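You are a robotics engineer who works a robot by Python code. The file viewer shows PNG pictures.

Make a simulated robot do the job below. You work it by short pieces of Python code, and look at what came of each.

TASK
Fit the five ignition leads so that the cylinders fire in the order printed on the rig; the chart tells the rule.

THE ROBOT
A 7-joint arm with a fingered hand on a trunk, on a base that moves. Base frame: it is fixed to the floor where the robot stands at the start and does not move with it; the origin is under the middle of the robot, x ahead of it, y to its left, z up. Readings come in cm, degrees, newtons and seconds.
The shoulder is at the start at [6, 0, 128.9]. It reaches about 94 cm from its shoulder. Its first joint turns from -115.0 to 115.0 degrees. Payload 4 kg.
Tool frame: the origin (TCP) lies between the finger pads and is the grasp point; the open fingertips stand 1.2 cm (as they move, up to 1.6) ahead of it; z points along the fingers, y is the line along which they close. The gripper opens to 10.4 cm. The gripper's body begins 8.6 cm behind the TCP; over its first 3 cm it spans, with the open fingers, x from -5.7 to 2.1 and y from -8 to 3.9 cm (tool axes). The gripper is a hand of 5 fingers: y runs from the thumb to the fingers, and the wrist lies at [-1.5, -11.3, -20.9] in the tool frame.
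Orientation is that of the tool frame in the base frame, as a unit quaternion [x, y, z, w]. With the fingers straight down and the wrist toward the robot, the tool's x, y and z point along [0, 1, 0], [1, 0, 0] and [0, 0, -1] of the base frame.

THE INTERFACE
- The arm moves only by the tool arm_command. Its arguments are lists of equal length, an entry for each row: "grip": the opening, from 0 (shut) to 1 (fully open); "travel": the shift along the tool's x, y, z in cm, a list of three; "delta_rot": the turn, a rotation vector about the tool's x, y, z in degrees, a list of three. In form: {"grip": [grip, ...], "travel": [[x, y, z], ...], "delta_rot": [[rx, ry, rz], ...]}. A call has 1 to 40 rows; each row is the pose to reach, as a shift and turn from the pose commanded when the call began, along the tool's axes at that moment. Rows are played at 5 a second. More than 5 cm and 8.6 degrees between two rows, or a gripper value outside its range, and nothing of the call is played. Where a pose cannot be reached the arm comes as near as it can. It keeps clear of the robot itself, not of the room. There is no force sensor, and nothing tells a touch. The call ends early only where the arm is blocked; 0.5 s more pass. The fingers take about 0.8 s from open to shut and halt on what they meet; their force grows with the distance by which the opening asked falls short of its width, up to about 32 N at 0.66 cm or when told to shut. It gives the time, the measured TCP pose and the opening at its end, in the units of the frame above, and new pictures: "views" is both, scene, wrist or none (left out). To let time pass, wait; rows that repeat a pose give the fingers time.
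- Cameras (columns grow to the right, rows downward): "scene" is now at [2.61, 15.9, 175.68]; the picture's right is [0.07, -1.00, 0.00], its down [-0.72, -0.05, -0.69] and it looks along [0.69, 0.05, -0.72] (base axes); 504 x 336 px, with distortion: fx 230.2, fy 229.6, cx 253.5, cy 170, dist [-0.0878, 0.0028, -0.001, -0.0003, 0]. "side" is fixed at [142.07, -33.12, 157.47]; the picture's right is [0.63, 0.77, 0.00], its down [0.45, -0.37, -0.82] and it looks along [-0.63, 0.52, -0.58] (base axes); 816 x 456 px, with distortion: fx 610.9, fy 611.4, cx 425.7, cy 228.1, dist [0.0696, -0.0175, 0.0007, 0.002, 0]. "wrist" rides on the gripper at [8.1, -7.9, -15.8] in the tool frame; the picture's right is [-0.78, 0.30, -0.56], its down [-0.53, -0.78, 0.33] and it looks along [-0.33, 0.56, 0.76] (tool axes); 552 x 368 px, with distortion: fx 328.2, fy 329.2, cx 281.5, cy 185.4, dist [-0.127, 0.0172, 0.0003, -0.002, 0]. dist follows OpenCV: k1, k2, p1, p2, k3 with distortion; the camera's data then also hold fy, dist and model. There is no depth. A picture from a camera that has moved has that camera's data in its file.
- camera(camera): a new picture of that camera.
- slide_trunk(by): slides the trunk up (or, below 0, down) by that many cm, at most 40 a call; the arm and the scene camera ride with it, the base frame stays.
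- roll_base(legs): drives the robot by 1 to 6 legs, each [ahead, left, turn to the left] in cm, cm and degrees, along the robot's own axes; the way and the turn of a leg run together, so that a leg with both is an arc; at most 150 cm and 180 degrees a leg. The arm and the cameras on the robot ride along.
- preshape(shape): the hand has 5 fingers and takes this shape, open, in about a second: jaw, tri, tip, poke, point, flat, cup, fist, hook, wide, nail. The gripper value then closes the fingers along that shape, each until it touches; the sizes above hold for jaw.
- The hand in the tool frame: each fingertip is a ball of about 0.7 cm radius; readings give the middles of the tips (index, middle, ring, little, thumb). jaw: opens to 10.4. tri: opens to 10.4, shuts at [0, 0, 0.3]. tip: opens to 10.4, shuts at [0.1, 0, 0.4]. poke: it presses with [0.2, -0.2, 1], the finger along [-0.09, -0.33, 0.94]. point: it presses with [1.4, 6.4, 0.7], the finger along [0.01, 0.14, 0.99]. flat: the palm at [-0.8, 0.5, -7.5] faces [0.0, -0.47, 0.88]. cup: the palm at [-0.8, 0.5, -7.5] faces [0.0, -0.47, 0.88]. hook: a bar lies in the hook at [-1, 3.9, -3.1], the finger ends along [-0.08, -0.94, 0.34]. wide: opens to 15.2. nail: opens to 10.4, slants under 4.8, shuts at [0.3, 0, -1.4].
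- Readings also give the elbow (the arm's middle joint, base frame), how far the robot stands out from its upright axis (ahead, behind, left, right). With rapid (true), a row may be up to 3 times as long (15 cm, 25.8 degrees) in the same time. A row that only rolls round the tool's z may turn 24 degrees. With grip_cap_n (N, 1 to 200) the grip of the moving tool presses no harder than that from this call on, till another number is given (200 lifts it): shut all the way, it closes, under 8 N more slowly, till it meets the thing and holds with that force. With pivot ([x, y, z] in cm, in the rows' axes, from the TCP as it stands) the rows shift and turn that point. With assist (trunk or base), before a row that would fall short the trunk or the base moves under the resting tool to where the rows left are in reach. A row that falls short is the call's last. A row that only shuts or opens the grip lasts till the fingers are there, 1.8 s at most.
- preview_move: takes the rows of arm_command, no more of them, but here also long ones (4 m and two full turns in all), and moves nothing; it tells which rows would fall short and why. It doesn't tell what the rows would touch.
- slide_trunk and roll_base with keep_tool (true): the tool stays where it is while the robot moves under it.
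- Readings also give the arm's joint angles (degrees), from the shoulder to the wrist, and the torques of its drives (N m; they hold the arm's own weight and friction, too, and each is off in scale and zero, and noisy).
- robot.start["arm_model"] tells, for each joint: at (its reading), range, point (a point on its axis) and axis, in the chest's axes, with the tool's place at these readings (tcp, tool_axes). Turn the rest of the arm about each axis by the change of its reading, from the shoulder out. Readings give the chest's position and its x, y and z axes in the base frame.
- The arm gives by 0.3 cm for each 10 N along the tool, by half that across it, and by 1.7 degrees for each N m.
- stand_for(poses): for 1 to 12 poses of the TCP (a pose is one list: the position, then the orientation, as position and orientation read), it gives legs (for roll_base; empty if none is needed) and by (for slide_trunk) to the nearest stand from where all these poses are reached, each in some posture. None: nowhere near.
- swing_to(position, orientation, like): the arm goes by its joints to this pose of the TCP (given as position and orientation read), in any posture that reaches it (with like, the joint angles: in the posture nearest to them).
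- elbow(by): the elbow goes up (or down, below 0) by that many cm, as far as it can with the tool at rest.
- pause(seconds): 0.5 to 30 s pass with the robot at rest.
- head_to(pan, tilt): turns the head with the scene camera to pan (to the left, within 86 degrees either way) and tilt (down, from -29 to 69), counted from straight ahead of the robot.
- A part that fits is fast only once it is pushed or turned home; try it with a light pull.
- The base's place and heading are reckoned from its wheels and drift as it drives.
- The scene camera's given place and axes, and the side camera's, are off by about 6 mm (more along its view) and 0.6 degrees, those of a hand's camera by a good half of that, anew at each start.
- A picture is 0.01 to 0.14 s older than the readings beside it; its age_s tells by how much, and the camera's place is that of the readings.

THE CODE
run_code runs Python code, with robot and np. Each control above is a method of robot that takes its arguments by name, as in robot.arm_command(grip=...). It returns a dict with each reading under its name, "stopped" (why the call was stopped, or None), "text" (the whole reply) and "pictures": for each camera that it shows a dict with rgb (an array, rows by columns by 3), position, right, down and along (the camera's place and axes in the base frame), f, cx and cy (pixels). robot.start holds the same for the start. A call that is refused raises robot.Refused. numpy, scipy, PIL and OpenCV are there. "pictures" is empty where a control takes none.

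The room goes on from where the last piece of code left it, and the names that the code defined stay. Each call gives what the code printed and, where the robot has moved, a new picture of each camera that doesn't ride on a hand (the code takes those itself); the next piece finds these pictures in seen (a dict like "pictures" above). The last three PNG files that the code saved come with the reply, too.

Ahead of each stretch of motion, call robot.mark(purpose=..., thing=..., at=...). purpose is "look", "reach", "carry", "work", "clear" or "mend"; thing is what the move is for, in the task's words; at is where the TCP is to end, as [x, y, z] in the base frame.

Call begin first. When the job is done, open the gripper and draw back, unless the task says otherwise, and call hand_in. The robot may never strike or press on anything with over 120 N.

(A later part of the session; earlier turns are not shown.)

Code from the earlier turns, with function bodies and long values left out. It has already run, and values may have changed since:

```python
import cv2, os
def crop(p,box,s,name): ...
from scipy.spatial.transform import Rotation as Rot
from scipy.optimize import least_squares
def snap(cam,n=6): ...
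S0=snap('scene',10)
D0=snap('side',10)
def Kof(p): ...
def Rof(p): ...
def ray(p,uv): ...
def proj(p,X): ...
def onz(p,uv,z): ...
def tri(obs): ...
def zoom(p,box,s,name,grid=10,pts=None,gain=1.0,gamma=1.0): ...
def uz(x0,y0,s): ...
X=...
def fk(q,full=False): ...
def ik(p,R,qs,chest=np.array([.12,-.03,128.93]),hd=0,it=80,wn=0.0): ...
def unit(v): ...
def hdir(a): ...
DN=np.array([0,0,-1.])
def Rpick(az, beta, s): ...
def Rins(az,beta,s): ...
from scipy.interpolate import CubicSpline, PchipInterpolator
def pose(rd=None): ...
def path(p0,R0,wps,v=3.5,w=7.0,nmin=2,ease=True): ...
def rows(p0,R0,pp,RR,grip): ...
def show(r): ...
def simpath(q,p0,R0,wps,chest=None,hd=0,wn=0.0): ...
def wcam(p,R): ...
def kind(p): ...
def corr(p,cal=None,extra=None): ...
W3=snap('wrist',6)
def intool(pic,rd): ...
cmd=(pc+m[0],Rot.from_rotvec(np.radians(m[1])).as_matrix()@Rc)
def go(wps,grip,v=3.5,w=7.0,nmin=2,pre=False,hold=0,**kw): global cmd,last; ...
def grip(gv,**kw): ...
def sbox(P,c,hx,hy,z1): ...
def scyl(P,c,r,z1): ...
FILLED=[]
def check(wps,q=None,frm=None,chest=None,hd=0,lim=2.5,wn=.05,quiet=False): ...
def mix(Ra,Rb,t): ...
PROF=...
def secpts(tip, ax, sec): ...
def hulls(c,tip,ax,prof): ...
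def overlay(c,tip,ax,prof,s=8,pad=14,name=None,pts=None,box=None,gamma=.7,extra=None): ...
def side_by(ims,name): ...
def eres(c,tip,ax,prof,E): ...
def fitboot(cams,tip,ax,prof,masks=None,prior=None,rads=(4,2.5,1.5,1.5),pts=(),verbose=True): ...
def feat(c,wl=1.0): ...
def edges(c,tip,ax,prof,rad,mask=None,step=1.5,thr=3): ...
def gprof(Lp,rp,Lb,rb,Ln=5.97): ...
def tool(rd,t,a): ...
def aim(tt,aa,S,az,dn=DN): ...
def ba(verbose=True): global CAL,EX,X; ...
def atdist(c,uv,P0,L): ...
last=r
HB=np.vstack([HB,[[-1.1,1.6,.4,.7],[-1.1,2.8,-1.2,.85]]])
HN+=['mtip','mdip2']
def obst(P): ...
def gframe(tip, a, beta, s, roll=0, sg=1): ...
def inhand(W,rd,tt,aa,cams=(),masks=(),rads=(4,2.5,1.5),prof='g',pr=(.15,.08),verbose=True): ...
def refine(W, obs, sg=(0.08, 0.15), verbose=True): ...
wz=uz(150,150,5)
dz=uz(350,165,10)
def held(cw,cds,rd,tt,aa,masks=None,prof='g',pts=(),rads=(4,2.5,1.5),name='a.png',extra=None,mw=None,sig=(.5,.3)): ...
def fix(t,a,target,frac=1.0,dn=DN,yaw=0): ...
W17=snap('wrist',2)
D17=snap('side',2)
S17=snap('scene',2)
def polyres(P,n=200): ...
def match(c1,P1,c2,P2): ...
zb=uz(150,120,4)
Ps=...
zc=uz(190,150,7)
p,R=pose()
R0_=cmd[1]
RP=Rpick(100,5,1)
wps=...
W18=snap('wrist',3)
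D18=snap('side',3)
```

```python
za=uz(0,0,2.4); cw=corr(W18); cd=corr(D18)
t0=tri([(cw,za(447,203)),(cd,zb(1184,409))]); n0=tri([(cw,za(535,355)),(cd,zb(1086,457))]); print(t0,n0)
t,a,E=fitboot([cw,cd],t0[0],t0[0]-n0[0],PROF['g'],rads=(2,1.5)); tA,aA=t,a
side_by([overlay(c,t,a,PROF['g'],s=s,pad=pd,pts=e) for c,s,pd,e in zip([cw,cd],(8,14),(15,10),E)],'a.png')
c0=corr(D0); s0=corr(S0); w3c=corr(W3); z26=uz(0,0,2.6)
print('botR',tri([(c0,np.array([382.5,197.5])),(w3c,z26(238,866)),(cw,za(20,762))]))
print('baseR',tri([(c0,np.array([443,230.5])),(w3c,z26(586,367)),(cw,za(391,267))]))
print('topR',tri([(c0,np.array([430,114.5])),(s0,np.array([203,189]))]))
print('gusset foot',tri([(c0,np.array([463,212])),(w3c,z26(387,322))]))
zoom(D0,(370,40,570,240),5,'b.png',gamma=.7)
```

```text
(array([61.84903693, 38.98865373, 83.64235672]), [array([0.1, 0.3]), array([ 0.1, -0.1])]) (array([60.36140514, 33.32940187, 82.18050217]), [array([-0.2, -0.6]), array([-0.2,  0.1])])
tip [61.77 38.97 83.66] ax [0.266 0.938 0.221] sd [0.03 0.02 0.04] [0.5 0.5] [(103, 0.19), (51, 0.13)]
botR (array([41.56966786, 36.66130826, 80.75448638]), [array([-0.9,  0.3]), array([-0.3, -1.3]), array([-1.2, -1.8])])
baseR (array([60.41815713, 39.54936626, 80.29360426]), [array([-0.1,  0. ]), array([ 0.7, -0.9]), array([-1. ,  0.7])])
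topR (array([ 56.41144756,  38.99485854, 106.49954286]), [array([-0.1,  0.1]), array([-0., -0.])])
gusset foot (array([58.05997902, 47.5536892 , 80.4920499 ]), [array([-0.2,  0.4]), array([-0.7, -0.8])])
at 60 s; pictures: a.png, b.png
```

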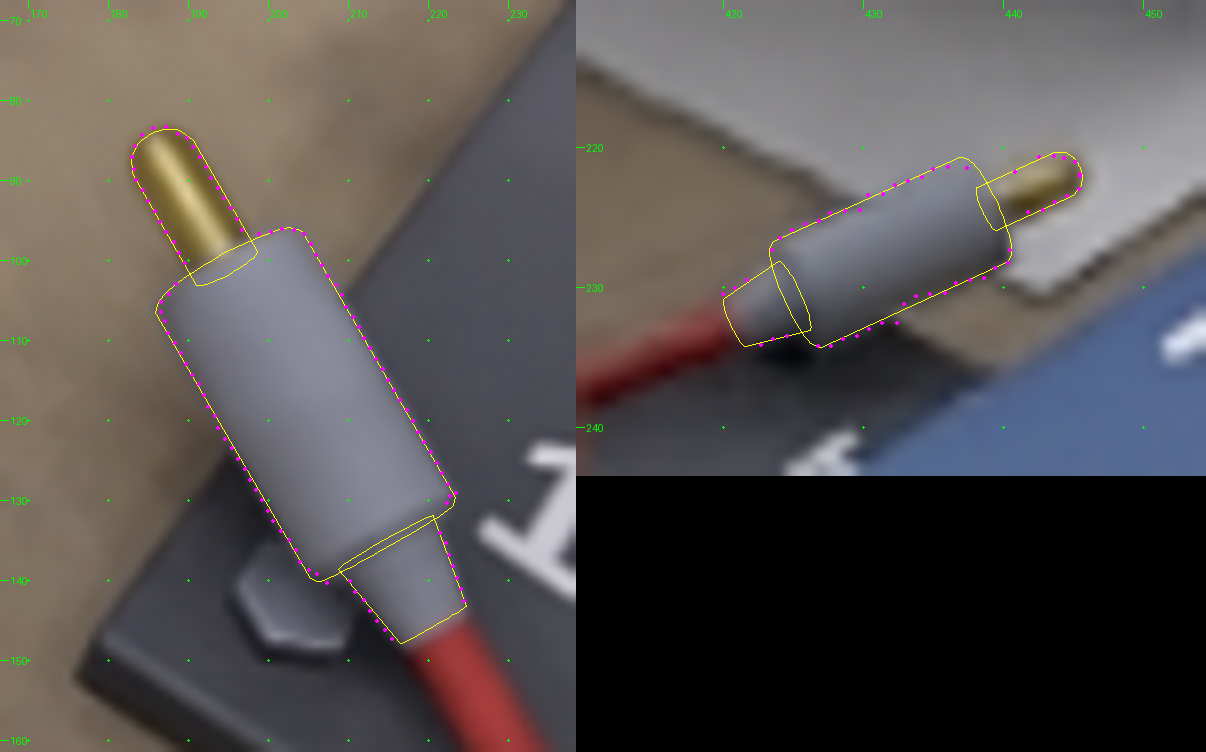

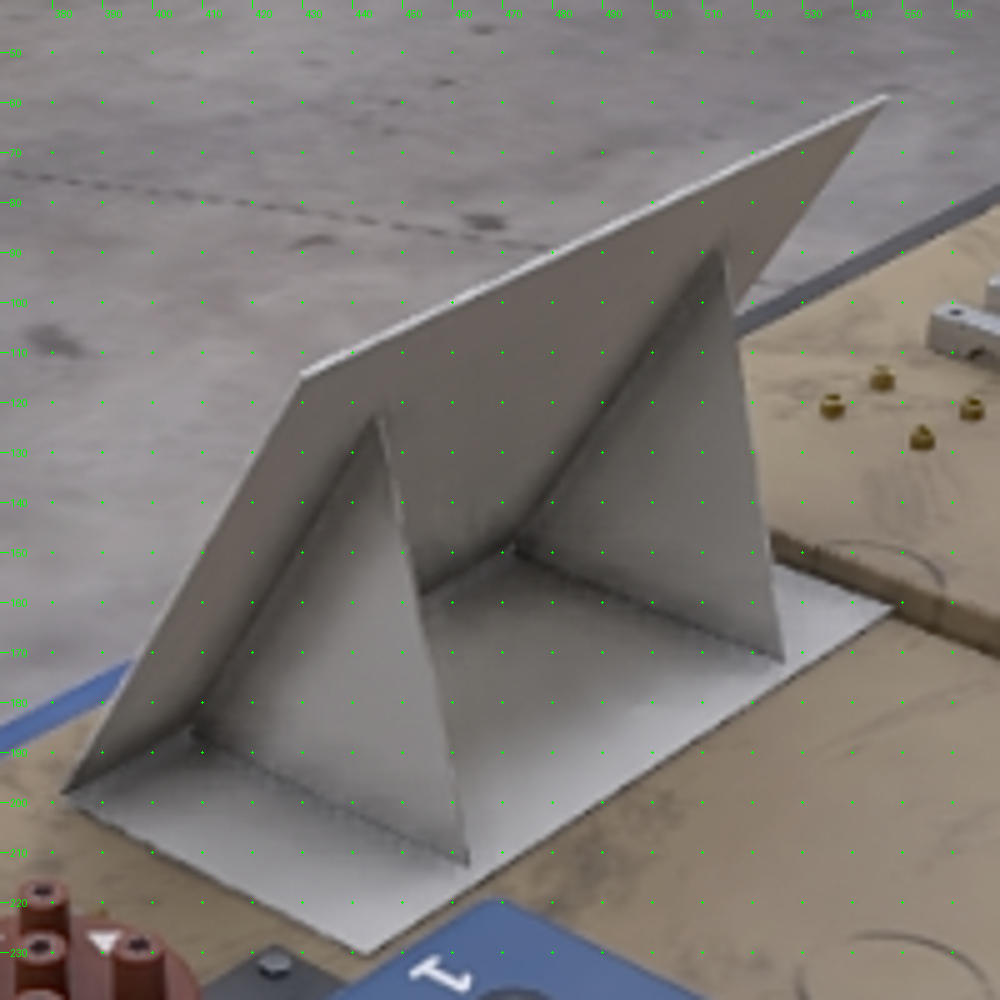

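```python
C0=np.array([41.6,36.7,80.2]); cu=hdir(8.7); cv=hdir(98.7); cs_=unit([15.0,0,26.3])
def dchart(P):
    Q=np.c_[(P-C0)@cu,(P-C0)@cv,P[:,2]-C0[2]]
    s=Q@cs_; n=Q@np.array([cs_[2],0,-cs_[0]])
    d=np.linalg.norm(np.c_[np.maximum(np.maximum(-s,s-30.4),0),np.maximum(np.abs(n)-.3,0),np.maximum(np.maximum(-Q[:,1],Q[:,1]-42),0)],axis=1)
    back=(Q[:,0]-18)*.967+Q[:,2]*.255
    g=np.linalg.norm(np.c_[np.maximum(np.maximum(back,-n),0),np.maximum(np.maximum(8.3-Q[:,1],Q[:,1]-34),0)],axis=1)
    return np.minimum(d,g)
def obst(P):
    wc=(X['w1']+X['w4'])/2
    o={'table':sbox(P,np.array([69,27,0]),32.5,55,80.0),'block':sbox(P,wc,6.4,19.3,X['w1'][2]),'cap':scyl(P,X['tC'],5.75,91.1),'coil':scyl(P,X['coil'],2.9,91.6),
       'coilT':scyl(P,X['coil'],.95,X['coil'][2]+(5 if 'coil' in FILLED else 0)),'plate':sbox(P,np.array([74.8,16.3,0]),14,21.9,81.1),'chart':dchart(P)}
    for k in ('tY','t2','t3','t4','tC'): o[k]=scyl(P,X[k],.95,X[k][2]+(5 if k in FILLED else 0))
    for k in ('w1','w2','w3','w4'):
        if k in FILLED: o[k]=scyl(P,X[k],1,X[k][2]+5.5)
    return o
def clear(p,R,lim=3):
    Pp=p+HB[:,:3]@R.T; o={}
    for k,d in obst(Pp).items():
        d=d-HB[:,3]; j=d.argmin()
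        if d[j]<lim: o[k]=(round(float(d[j]),1),HN[j])
    return o
PC=np.array([0,0,.34])
for b in (0,5,10,15):
    for ro in (0,-15,-25,-35,-45):
        print(b,ro,clear(*gframe(tA,aA,b,3.5,roll=ro)))
```

```text
0 0 {'table': (1.9, 'mtip'), 'plate': (0.8, 'mtip'), 'chart': (-1.4, 'cam')}
0 -15 {'table': (1.5, 'mtip'), 'plate': (0.4, 'mtip'), 'chart': (1.4, 'cam')}
0 -25 {'table': (1.2, 'mtip'), 'cap': (3.0, 'lmcp'), 'plate': (0.1, 'mtip')}
0 -35 {'table': (1.0, 'mtip'), 'cap': (2.7, 'lmcp'), 'plate': (-0.1, 'mtip')}
0 -45 {'table': (0.8, 'mtip'), 'block': (2.8, 'imcp'), 'cap': (2.7, 'palm'), 'plate': (-0.3, 'mtip')}
5 0 {'table': (1.8, 'mtip'), 'plate': (0.7, 'mtip'), 'chart': (-2.1, 'cam')}
5 -15 {'table': (1.4, 'mtip'), 'plate': (0.3, 'mtip'), 'chart': (0.8, 'cam')}
5 -25 {'table': (1.2, 'mtip'), 'cap': (2.5, 'lmcp'), 'plate': (0.1, 'mtip')}
5 -35 {'table': (0.9, 'mtip'), 'cap': (2.2, 'lmcp'), 'plate': (-0.2, 'mtip')}
5 -45 {'table': (0.7, 'mtip'), 'cap': (1.9, 'palm'), 'plate': (-0.4, 'mtip')}
10 0 {'table': (1.7, 'mtip'), 'plate': (0.6, 'mtip'), 'chart': (-2.0, 'cam')}
10 -15 {'table': (1.3, 'mtip'), 'cap': (2.6, 'lmcp'), 'plate': (0.2, 'mtip'), 'chart': (0.7, 'cam')}
10 -25 {'table': (1.1, 'mtip'), 'cap': (2.0, 'lmcp'), 'plate': (-0.0, 'mtip')}
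10 -35 {'table': (0.9, 'mtip'), 'cap': (1.7, 'lmcp'), 'plate': (-0.2, 'mtip')}
10 -45 {'table': (0.7, 'mtip'), 'cap': (1.2, 'palm'), 'plate': (-0.4, 'mtip'), 't2': (2.7, 'heel'), 't4': (2.9, 'heel')}
15 0 {'table': (1.6, 'mtip'), 'plate': (0.5, 'mtip'), 'chart': (-1.1, 'cam')}
15 -15 {'table': (1.2, 'mtip'), 'cap': (2.2, 'lmcp'), 'plate': (0.1, 'mtip'), 'chart': (1.4, 'cam')}
15 -25 {'table': (1.0, 'mtip'), 'cap': (1.7, 'lmcp'), 'plate': (-0.1, 'mtip')}
15 -35 {'table': (0.8, 'mtip'), 'cap': (1.2, 'palm'), 'plate': (-0.3, 'mtip'), 't2': (2.3, 'heel')}
15 -45 {'table': (0.6, 'mdip2'), 'cap': (0.5, 'heel'), 'plate': (-0.5, 'mdip2'), 't2': (1.6, 'heel'), 't4': (2.4, 'heel')}
at 60 s; pictures: none, as the robot has not moved
```

```python
G=gframe(tA,aA,3,3.5,roll=-22); PG=(G[0]+G[1]@np.array([0,0,-3.0]),G[1])
wps=[(np.array([59.5,28.5,90.5]),mix(cmd[1],G[1],.55)),(np.array([63,32.5,88.5]),mix(cmd[1],G[1],.95)),PG]
q=check(wps,lim=4); check([G],q=q,frm=PG,lim=4); print(G[0],PG[0])
```

```text
8 rows q [-35.  82. -14.  57.  30.  22.  29.] err 0.0 margin 55 elbow [ 34.  20. 134.] {'table': (3.9, 'mtip', 7), 'cap': (0.8, 'lpip', 5), 'plate': (2.8, 'mtip', 7), 'chart': (2.6, 'cam', 7), 't2': (0.3, 'lpip', 3), 't4': (2.4, 'lpip', 4), 'tC': (3.3, 'lpip', 3)}
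2 rows q [-37.  86. -14.  54.  30.  21.  31.] err 0.0 margin 52 elbow [ 34.  21. 132.] {'table': (1.3, 'mtip', 1), 'cap': (2.2, 'lmcp', 0), 'plate': (0.2, 'mtip', 1), 'chart': (2.5, 'cam', 0)}
[60.93947091 35.56501484 83.19440134] [61.81045697 34.52221821 85.86908982]
at 60 s; pictures: none, as the robot has not moved
```

```python
wps=[(np.array([59.5,29,93]),mix(cmd[1],G[1],.55)),(np.array([63,33,91]),mix(cmd[1],G[1],.95)),PG]
q=check(wps,lim=4)
robot.mark(purpose='mend',thing='grey boot of the first red lead: grip it anew',at=G[0].tolist())
go(wps,[.4,.3],v=2.5,w=6)
W19=snap('wrist',3); R19=last; D19=snap('side',2)
cw=corr(W19)
t,a,E=fitboot([cw,cd,corr(W18)],tA,aA,PROF['g'],masks=[[[(248,290),(255,262),(268,255),(285,262),(310,255),(310,320),(250,320)]],None,None],rads=(3,2,1.5))
side_by([overlay(c,t,a,PROF['g'],s=s,pad=pd,pts=e) for c,s,pd,e in zip([cw,corr(D19)],(6,12),(50,25),E)],'a.png')
```

```text
9 rows q [-36.  82. -14.  57.  30.  22.  29.] err 0.0 margin 55 elbow [ 34.  20. 134.] {'table': (3.9, 'mtip', 8), 'cap': (1.7, 'lmcp', 8), 'plate': (2.8, 'mtip', 8), 'chart': (2.6, 'cam', 8), 't2': (2.6, 'lpip', 3), 't4': (3.4, 'lpip', 4)}
t 62.9 pos [61.88, 34.53, 85.87] w 3.17 stopped None 
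 q [-35.7, 81.6, -14.0, 57.5, 30.2, 22.0, 29.0] tq [0.42, -17.72, -1.52, -4.46, -0.01, -0.28, -0.02] 
 tips [0.86, 2.24, 0.52] [-0.02, -2.4, 0.32] elbow [34.05, 20.16, 133.8] chest [0.3, 0.27, 128.98]
 err [0.07 0.01 0.  ] [-0.22 -0.06 -0.09]
tip [61.77 39.1  83.7 ] ax [0.271 0.94  0.205] sd [0.01 0.01 0.03] [0.2 0.4] [(108, 0.15), (52, 0.32), (102, 0.28)]
at 63 s; pictures: scene, side, a.png
```

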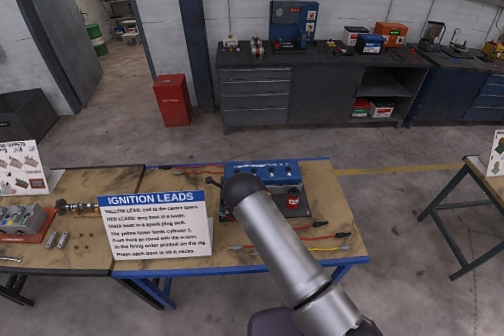

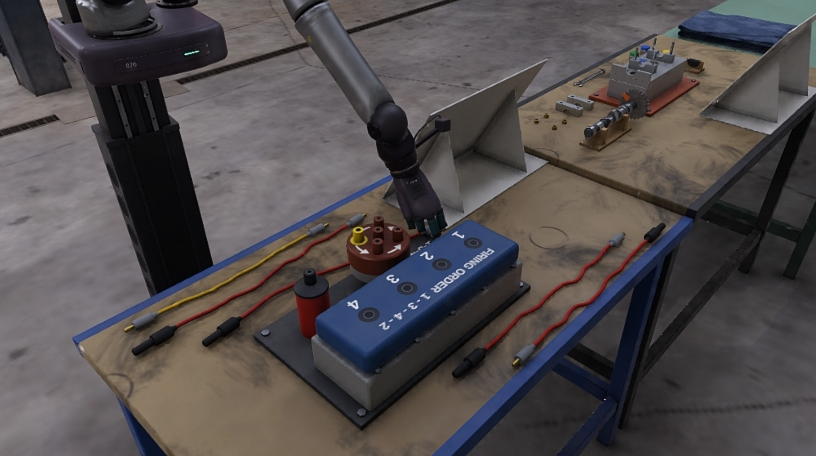

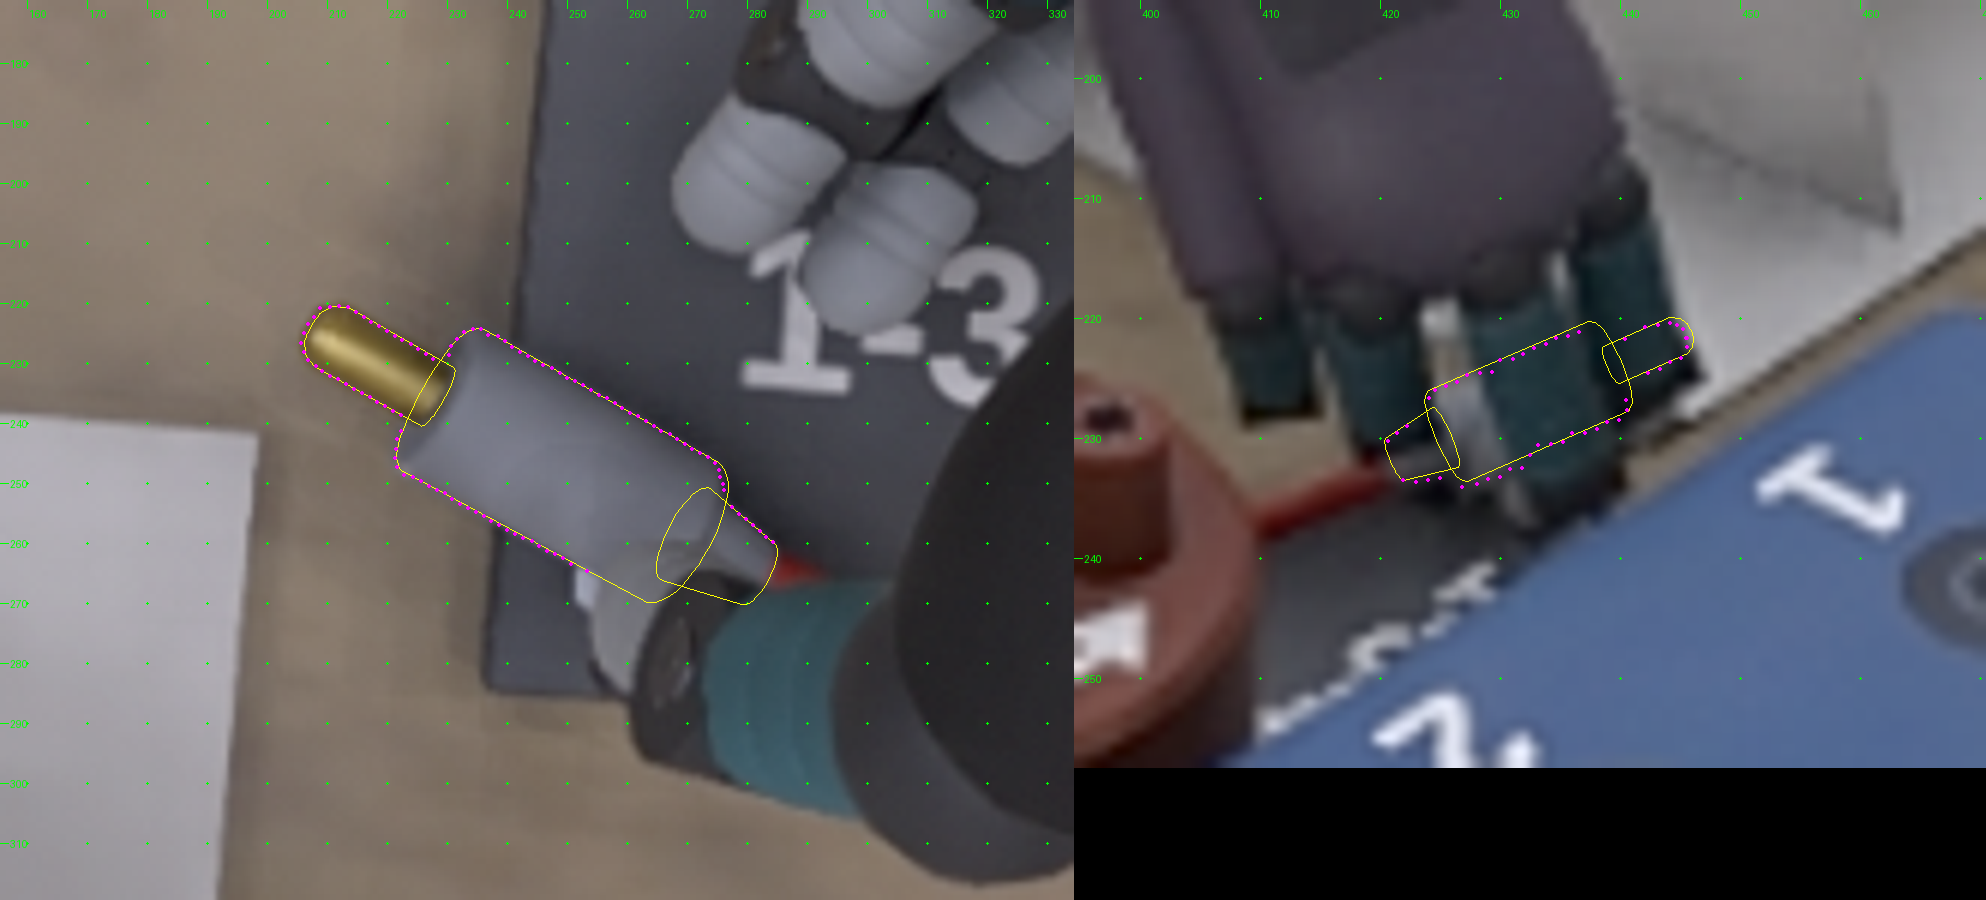

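```python
tA,aA=t,a
PC=np.array([0,0,.22])
G=gframe(tA,aA,3,3.5,roll=-22); G=(G[0]+(cmd[0]-pose()[0])*.5,G[1])
aa=unit([np.cos(np.radians(3)),0,np.sin(np.radians(3))]); tt=PC+3.5*aa+[0,.05,0]
H=aim(tt,aa,X['t4']+[0,0,1.5],-32)
Rm=Rot.from_rotvec(aA*np.radians(-50)).as_matrix()@G[1]; print(Rm.round(2))
wps=[(G[0]+[1,-3,7],G[1]),(np.array([62,26.5,98]),mix(G[1],mix(Rm,H[1],.15),.7)),(np.array([64,23.5,101]),mix(Rm,H[1],.45)),(H[0]+[-1,0,1.5],mix(Rm,H[1],.88)),H]
check(wps,frm=G,lim=5); print(clear(*aim(tt,aa,X['t4']+[0,0,-1.55],-32)))
```

```text
[[ 0.24  0.82  0.51]
 [ 0.94 -0.34  0.09]
 [ 0.25  0.46 -0.85]]
25 rows q [-81. 141. -97.  83.  39.  -4.  14.] err 0.0 margin 14 elbow [ 10.  22. 102.] {'table': (2.5, 'mtip', 0), 'block': (4.9, 'imcp', 1), 'cap': (1.6, 'lpip', 2), 'plate': (1.4, 'mtip', 0), 'chart': (2.3, 'cam', 0), 't2': (3.0, 'lpip', 3), 't4': (3.5, 'itip', 24), 'tC': (4.1, 'tip1', 24)}
{'cap': (2.7, 'idip'), 't2': (0.8, 'tmid'), 't3': (2.7, 'ttip'), 't4': (0.5, 'itip'), 'tC': (1.2, 'tip1')}
at 63 s; pictures: none, as the robot has not moved
```

```python
go([G],.28,v=1.3)
W20=robot.camera(camera='wrist')['pictures']['wrist']; R20=last
r=grip(0,grip_cap_n=200,views='wrist'); W21=r['pictures']['wrist']; R21=r; print(r['fingertips'])
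robot.mark(purpose='carry',thing='grey boot of the first red lead, to the tower for cylinder 4',at=(X['t4']+[0,0,2]).tolist())
r=go(wps,0,v=3.5,w=7.8,views='wrist'); W22=r['pictures']['wrist']; R22=r; D22=robot.camera(camera='side')['pictures']['side']; print(r['fingertips'])
side_by([zoom(W,(200,170,340,300),5,None,gamma=.7) for W in (W20,W21)],'b.png')
side_by([zoom(W22,(150,150,350,320),5,None,gamma=.7),zoom(D22,(350,165,430,250),10,None,gamma=.7)],'a.png')
```

```text
t 64.3 pos [60.99, 35.66, 83.3] w 2.73 stopped None 
 q [-37.7, 85.6, -15.5, 54.2, 30.2, 22.0, 31.9] tq [-0.02, -16.31, -1.6, -3.72, -0.06, -0.02, 0.02] 
 tips [0.86, 2.24, 0.52] [-0.04, -2.25, 0.24] elbow [33.6, 21.65, 131.51] chest [0.29, 0.25, 128.99]
 err [ 0.14 -0.07  0.12] [ 0.06 -0.32  0.17]
t 65.6 pos [60.9, 35.82, 82.97] w 1.18 stopped None 
 q [-37.7, 85.7, -15.3, 54.2, 30.2, 22.0, 31.9] tq [0.87, -18.16, -1.66, -4.09, -0.03, -0.39, -0.06] 
 tips [0.98, 1.19, 0.39] [0.01, -1.31, 0.29] elbow [33.62, 21.45, 131.63] chest [0.3, 0.28, 128.98]
 err [ 0.05  0.09 -0.21] [ 0.08 -0.13  0.11]
[[0.98, 1.19, 0.39], [-0.88, 1.18, 0.25], [-2.57, -0.63, -5.93], [-3.52, -0.76, -6.58], [0.01, -1.31, 0.29]]
t 71.6 pos [68.36, 21.22, 98.62] w 0.89 stopped None 
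 q [-71.5, 104.7, -58.2, 82.8, 60.6, -38.1, -53.5] tq [1.0, -13.22, -6.6, 1.64, 0.3, -0.78, 0.02] 
 tips [0.94, 1.04, 0.23] [-0.09, -1.27, 0.22] elbow [16.69, 32.0, 119.85] chest [0.22, 0.3, 128.96]
 err [-0.04 -0.02  0.12] [ 0.03 -0.14  0.23]
[[0.94, 1.04, 0.23], [-0.62, 1.18, 0.36], [-2.46, -0.41, -6.59], [-3.71, -0.53, -7.02], [-0.09, -1.27, 0.22]]
at 72 s; pictures: scene, side, b.png, a.png
```

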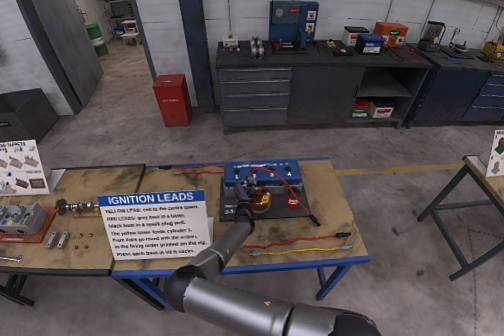

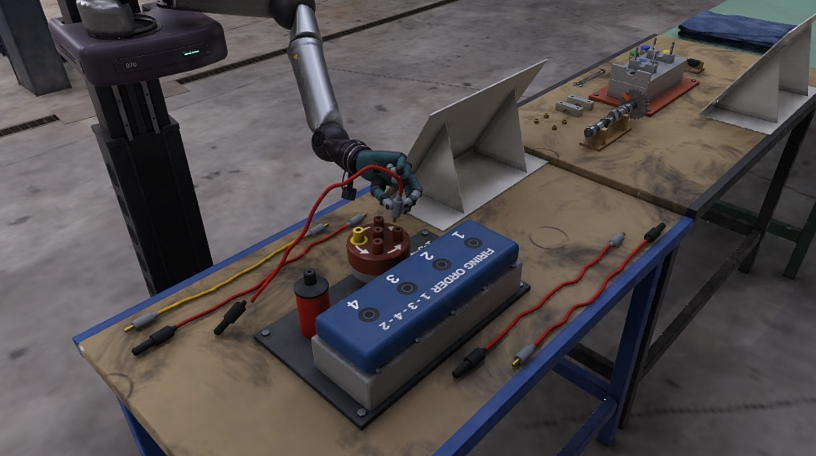

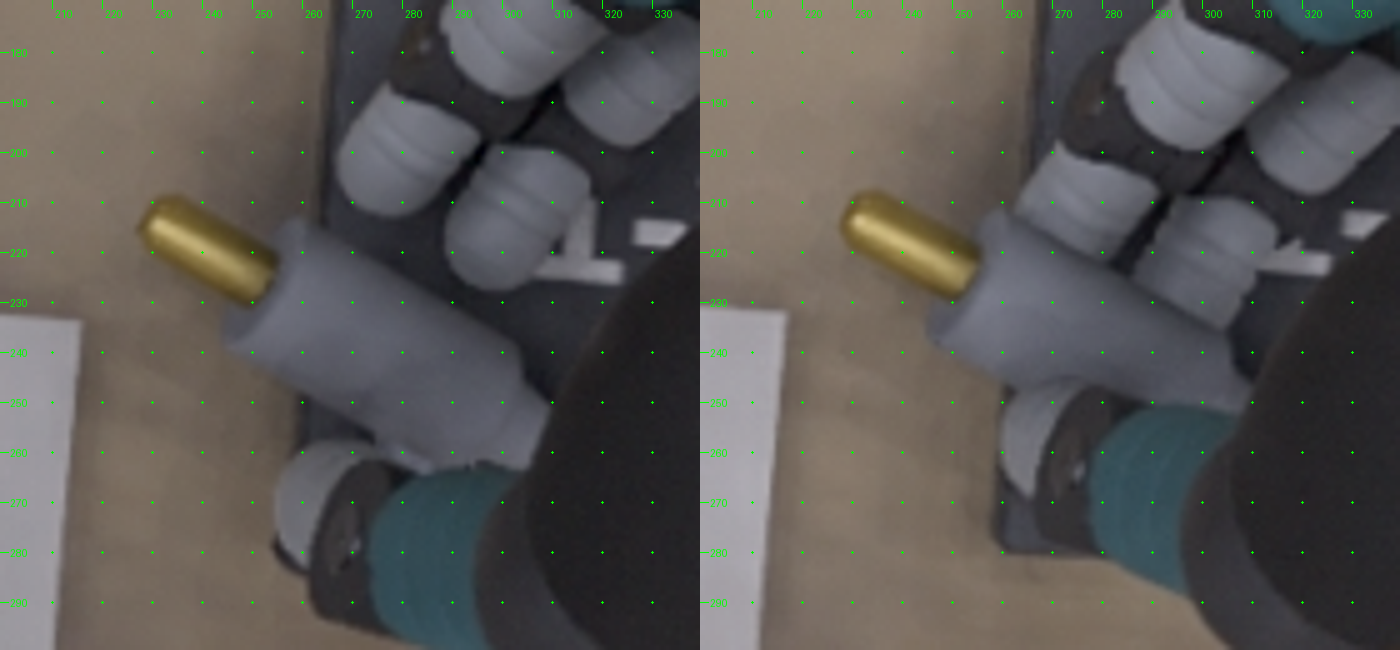

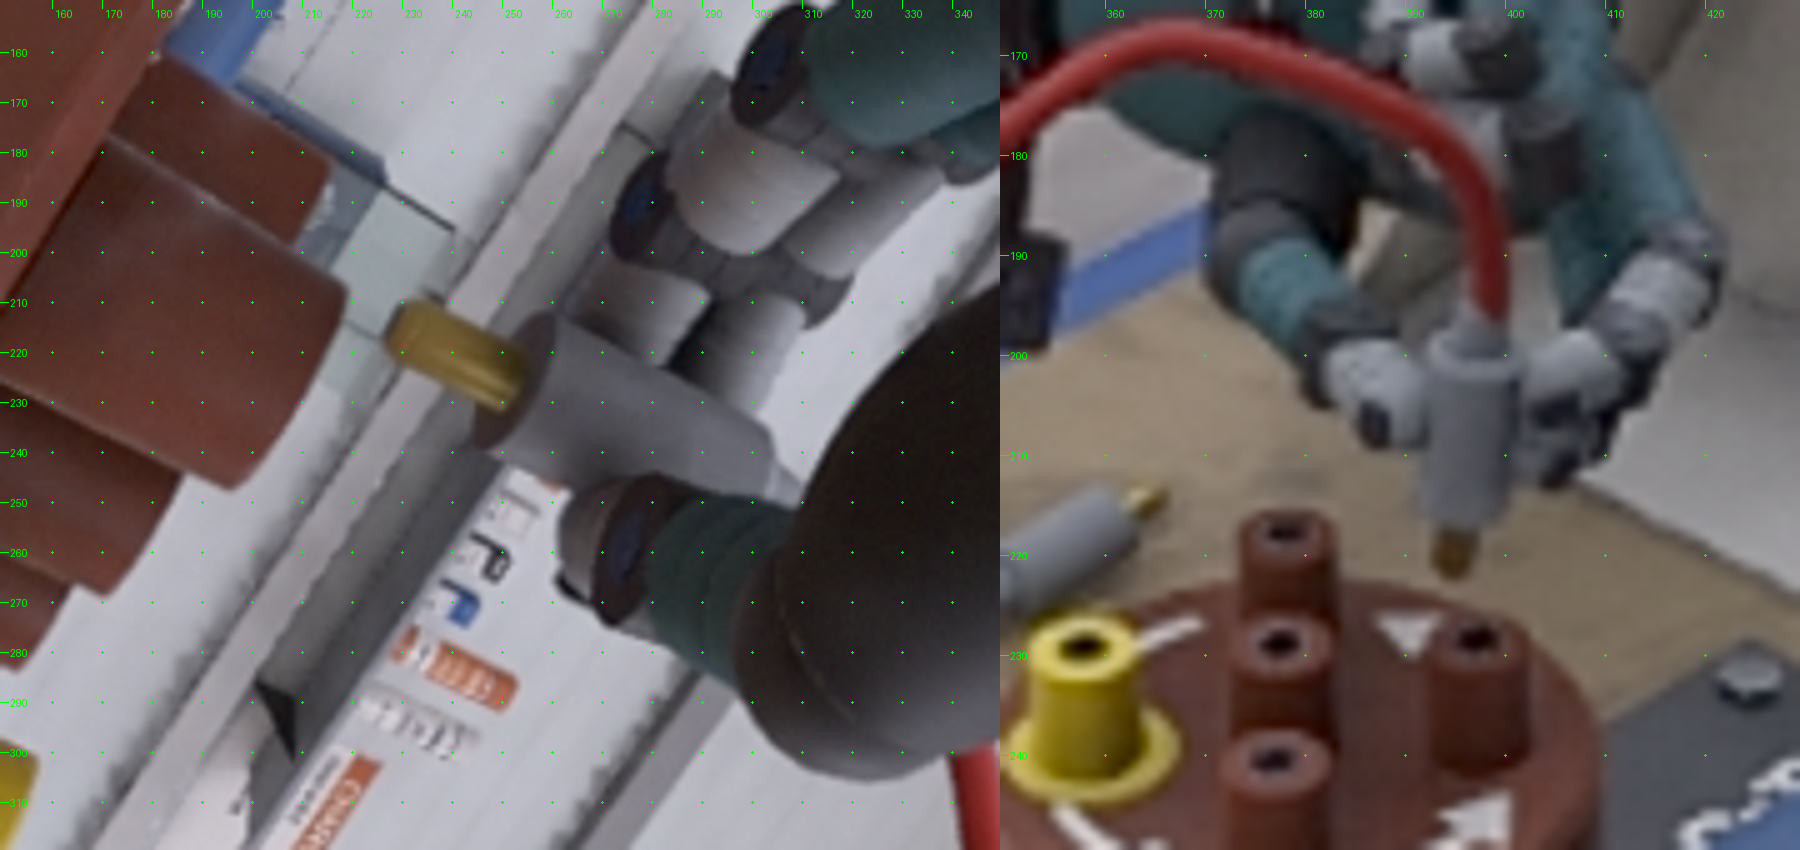

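```python
RT=[.93]
def towerprof(r): return [(0,r-.06),(.08,r),(2.3,r*1.04)]
def sdist(c,k,uvs,r=None):
    h=cv2.convexHull(proj(c,secpts(X[k],-DN,towerprof(r or RT[0]))).astype(np.float32)).reshape(-1,2).astype(float)
    e=np.roll(h,-1,0)-h; ok=np.linalg.norm(e,axis=1)>1e-4; n=np.c_[e[:,1],-e[:,0]][ok]; n/=np.linalg.norm(n,axis=1)[:,None]; h_=h[ok]
    n*=np.sign(((h_-h.mean(0))*n).sum(1))[:,None]
    return ((np.array(uvs)@n.T)-(h_*n).sum(1)).max(1)
def refine2(W,sil,obs={},sg=(.08,.15),fitr=False):
    s_=np.r_[[sg[0]]*3,[sg[1]]*3]
    def f(x):
        c=corr(W,None,x[:6]); r=[sdist(c,k,v,RT[0]+x[6])/.4 for k,v in sil.items()]+[(proj(c,X[k])-uv)/.3 for k,uv in obs.items()]
        return np.concatenate(r+[x[:6]/s_,[x[6]/(.05 if fitr else .005)]])
    s=least_squares(f,np.zeros(7),diff_step=None,x_scale=.05,jac=lambda x:np.array([(f(x+d)-f(x-d))/.01 for d in np.eye(7)*.005]).T)
    print('before',(f(np.zeros(7))[:-7]*.4).round(1),'after',(s.fun[:-7]*.4).round(1),'e',s.x.round(3)); return corr(W,None,s.x[:6])
sil={'t2':[wz(*p) for p in [(150,161),(250,226),(320,270),(343,310),(315,390),(265,462),(200,478),(100,430),(20,392)]],'t4':[wz(*p) for p in [(190,72),(260,114),(310,146),(325,182),(305,222)]],'tC':[wz(*p) for p in [(160,518),(125,575),(90,592)]]}
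cw=refine2(W22,sil,fitr=True)
cd=refine(D22,dict(t4=dz(478,639),tC=dz(279,644),t3=dz(275,760),t2=dz(287,533),tY=dz(81,647)),sg=(.02,.02))
MW=[[(258,256),(263,246),(275,242),(290,247),(306,249),(313,232),(360,200),(360,320),(262,290)]]
t,a,tt,aa=held(cw,[cd],R22,tt,aa,pts=[(cw,.35,wz(415,332)),(cd,.35,dz(452,560))],extra=X['t4'])
print(t-X['t4'])
```

```text
before [ 2.   1.4  1.1  0.5  1.5  0.9 -0.2  0.5  1.1 -0.1  0.3  0.2  0.1  0.1
  0.1  0.2 -0.4] after [ 0.8  0.2  0.  -0.3  0.8  0.3 -0.5  0.2  0.8 -0.7 -0.3 -0.3 -0.1 -0.1
 -0.4 -0.2 -0.7] e [-0.051  0.003 -0.089 -0.017 -0.192 -0.05   0.032]
side before [[-0.0, 0.0], [0.2, -0.1], [0.1, -0.0], [-0.1, 0.0], [0.3, 0.1]] e [ 0.    0.    0.    0.   -0.01  0.  ]
tip [68.39 20.91 95.02] ax [-0.072 -0.06  -0.996] sd [0.06 0.01 0.02] [0.8 0.4] [(95, 0.26), (47, 0.19)]
 in tool: tip [ 3.59 -0.26  0.37] pitch 1.2 yaw -5.2 s 3.56 off [0.01 0.15 0.03] tilt 5.4
[-0.22389935 -0.25164175  1.52881104]
at 72 s; pictures: a.png
```

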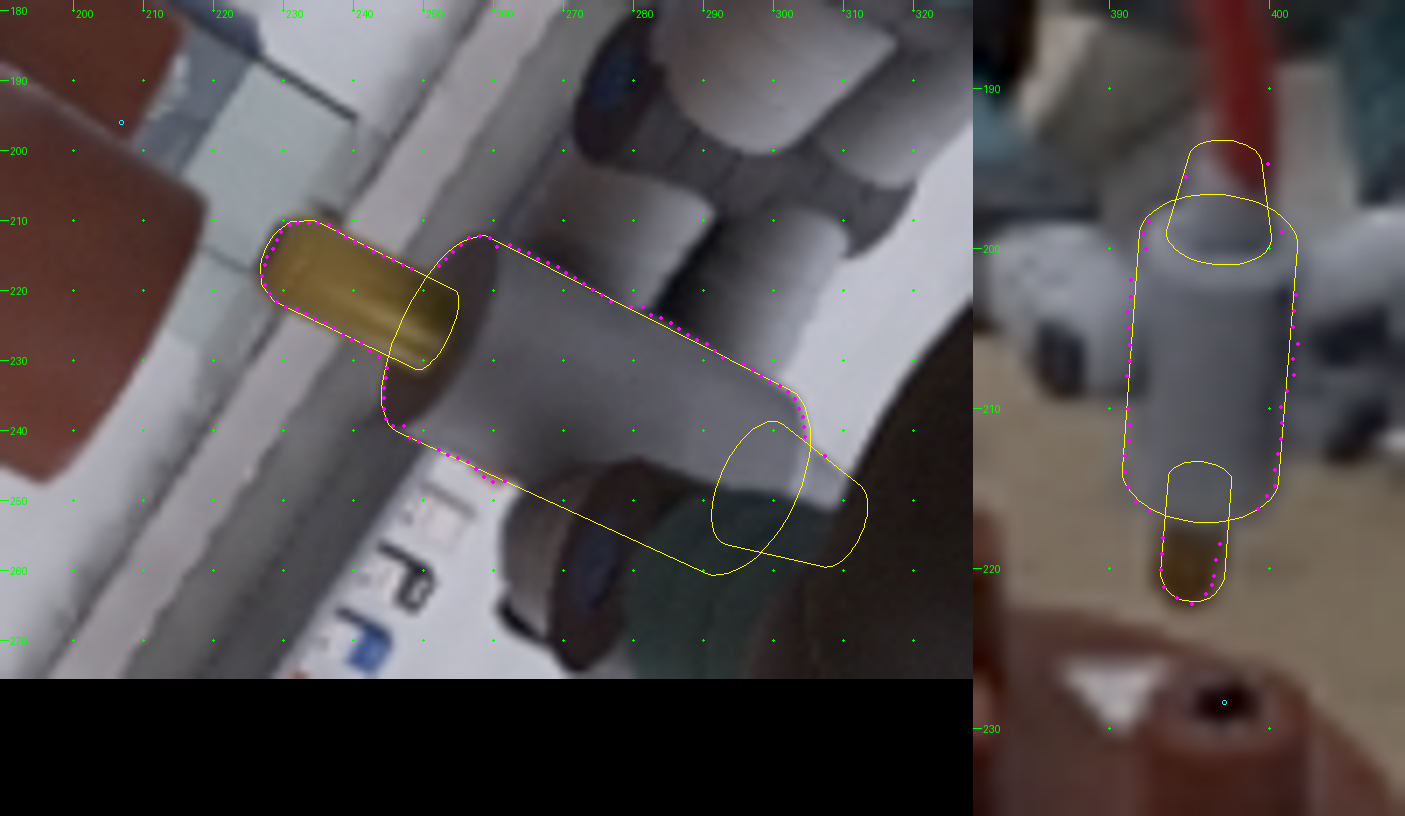

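```python
RT[0]=.95
N=fix(t,a,X['t4']+[0,0,.35])
r=go([N],0,v=1,w=4,views='wrist'); W23=r['pictures']['wrist']; R23=r; D23=robot.camera(camera='side')['pictures']['side']; print(r['fingertips'])
side_by([zoom(W23,(150,150,350,320),5,None,gamma=.7),zoom(D23,(350,165,430,250),10,None,gamma=.7)],'b.png')
cw=corr(W23); cd=corr(D23,None,np.array([0,0,0,0,-.01,0]))
t,a,tt,aa=held(cw,[cd],R23,tt,aa,extra=X['t4'],rads=(3,2,1.5)); print(t-X['t4'])
```

```text
t 76.0 pos [68.21, 21.33, 97.31] w 0.68 stopped None 
 q [-66.7, 102.9, -50.4, 79.2, 63.4, -48.8, -59.7] tq [0.92, -13.34, -5.82, 0.72, 0.18, -0.7, 0.04] 
 tips [0.79, 1.31, 0.45] [0.43, -1.19, 0.32] elbow [19.67, 31.18, 121.03] chest [0.16, 0.37, 129.07]
 err [-0.16  0.05 -0.02] [-0.04 -0.12  0.23]
[[0.79, 1.31, 0.45], [-1.18, 0.93, 0.28], [-2.46, -0.41, -6.59], [-3.71, -0.53, -7.02], [0.43, -1.19, 0.32]]
tip [68.57 21.09 93.88] ax [-0.054 -0.04  -0.998] sd [0.09 0.02 0.02] [1.2 0.5] [(53, 0.4), (35, 0.44)]
 in tool: tip [ 3.4  -0.32  0.5 ] pitch -0.2 yaw -8.7 s 3.29 off [0.03 0.22 0.17] tilt 3.9
[-0.03989563 -0.06877172  0.3963338 ]
at 76 s; pictures: scene, side, b.png, a.png
```

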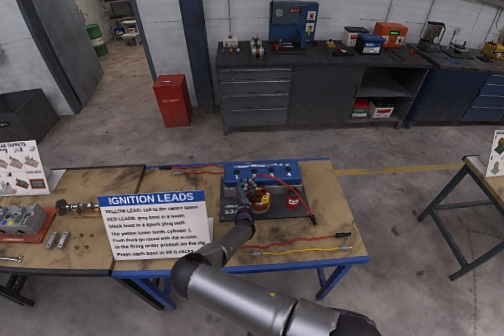

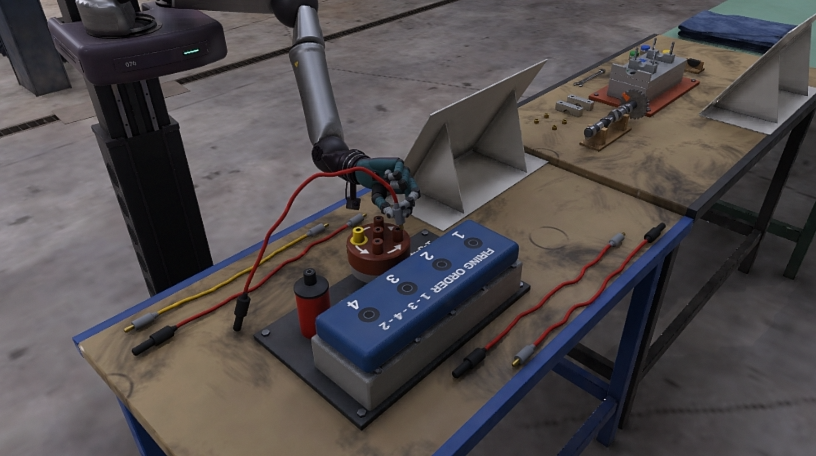

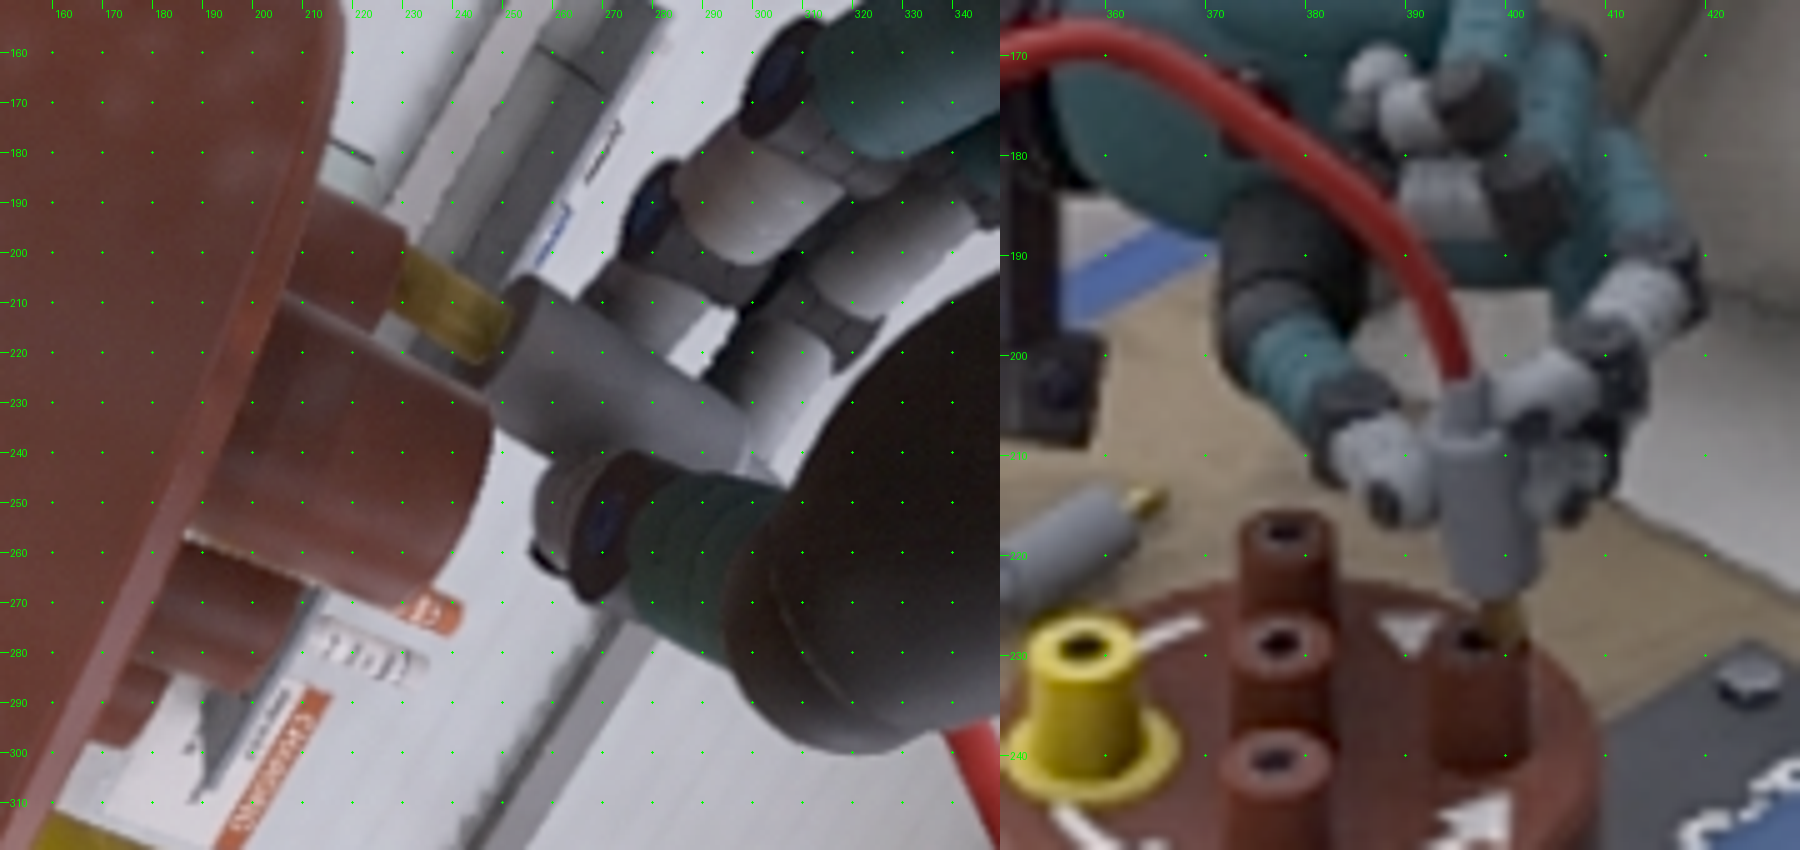

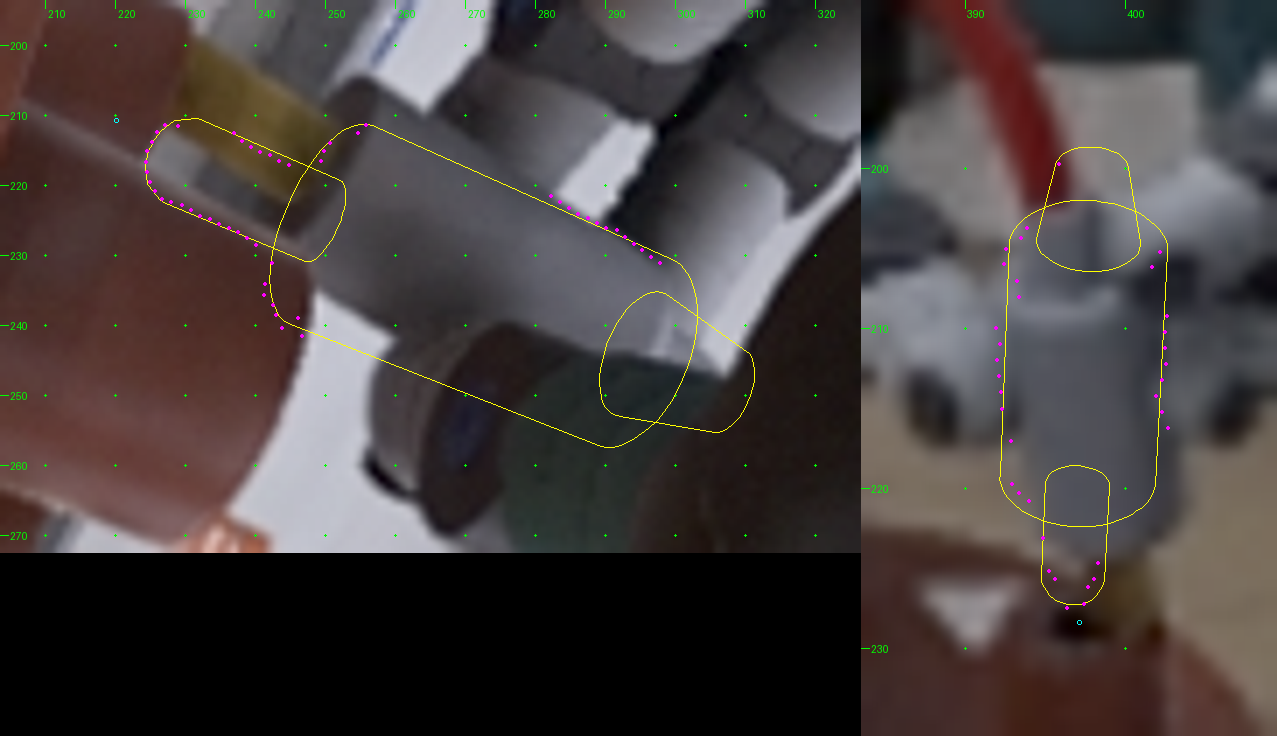

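```python
sil={'t2':[wz(*p) for p in [(330,317),(400,353),(470,392),(491,440),(478,505),(440,572),(400,602),(330,584),(230,548)]],'t4':[wz(*p) for p in [(340,198),(385,221),(403,245),(385,310)]],'tC':[wz(*p) for p in [(295,610),(270,665),(235,694)]]}
cw=refine2(W23,sil)
p,R=pose(R23)
t,a,tt,aa=held(cw,[cd],R23,np.array([3.8,.6,.4]),unit([1,.16,0]),extra=X['t4'],rads=(3,2,1.5,1.5),pts=[(cw,1.55,wz(492,335)),(cw,.6,wz(412,282)),(cd,1.55,dz(497,578)),(cd,5.8,dz(455,375))],
  mw=[MW[0],[(200,180),(233,195),(225,220),(250,230),(248,270),(200,270)]],masks=[[[(390,225),(410,225),(410,240),(390,240)],[(399,198),(412,198),(412,217),(402,217)],[(380,203),(393,203),(393,217),(380,217)]]]); print(t-X['t4'])
```

```text
before [ 3.5  3.4  2.7  3.1  3.1  2.  -0.4 -3.6 -2.9  0.6  0.8  1.7  1.9  2.4
  2.7  0.9] after [ 0.7  0.6 -0.1 -0.2  0.4  0.  -0.6 -0.5  0.1 -0.8 -0.6 -0.6 -0.1 -0.1
  0.7  0.6] e [-0.144  0.118 -0.122 -0.257 -0.118 -0.287 -0.001]
tip [69.37 21.59 93.55] ax [ 0.193  0.103 -0.976] sd [0.1  0.01 0.03] [1.3 0.9] [(83, 0.31), (18, 0.31)]
 in tool: tip [3.8  0.49 0.94] pitch 7.6 yaw 5.8 s 3.76 off [-0.03  0.15  0.1 ] tilt 12.6
[0.76458305 0.4243953  0.06129436]
at 76 s; pictures: a.png
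```

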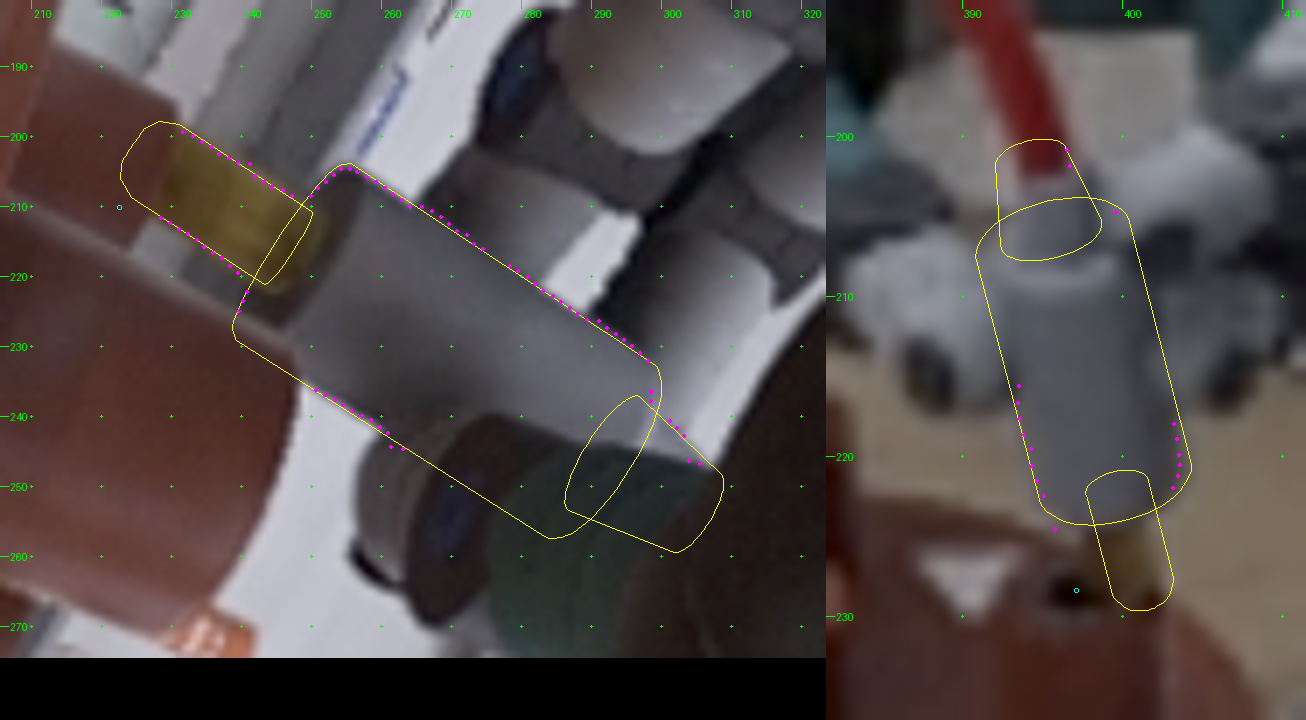

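```python
zoom(D23,(385,195,412,237),24,'b.png',gamma=.6,grid=5)
pp_=[(cw,1.55,wz(492,335)),(cw,.6,wz(412,282))]+[(cd,.7,np.array([399.8,226.0]))]*4+[(cd,5.8,np.array([395.5,203]))]*3
t,a,tt,aa=held(cw,[cd],R23,tt,aa,extra=X['t4'],rads=(1.5,1.5),pts=pp_,
  mw=[MW[0],[(200,180),(233,195),(225,220),(250,230),(248,270),(200,270)]],masks=[[[(390,225),(410,225),(410,240),(390,240)],[(399,198),(412,198),(412,217),(402,217)],[(380,203),(393,203),(393,217),(380,217)]]]); print(t-X['t4'])
print(W23['age_s'],D23['age_s'],W22['age_s'])
```

```text
tip [69.08 21.6  93.46] ax [ 0.087  0.101 -0.991] sd [0.07 0.01 0.03] [0.8 0.5] [(76, 0.38), (22, 0.4)]
 in tool: tip [3.88 0.34 0.68] pitch 2.4 yaw 2.4 s 3.79 off [-0.02  0.21  0.18] tilt 7.6
[ 0.46717379  0.43489799 -0.02754949]
0.022 0.115 0.025
at 76 s; pictures: b.png, a.png
```

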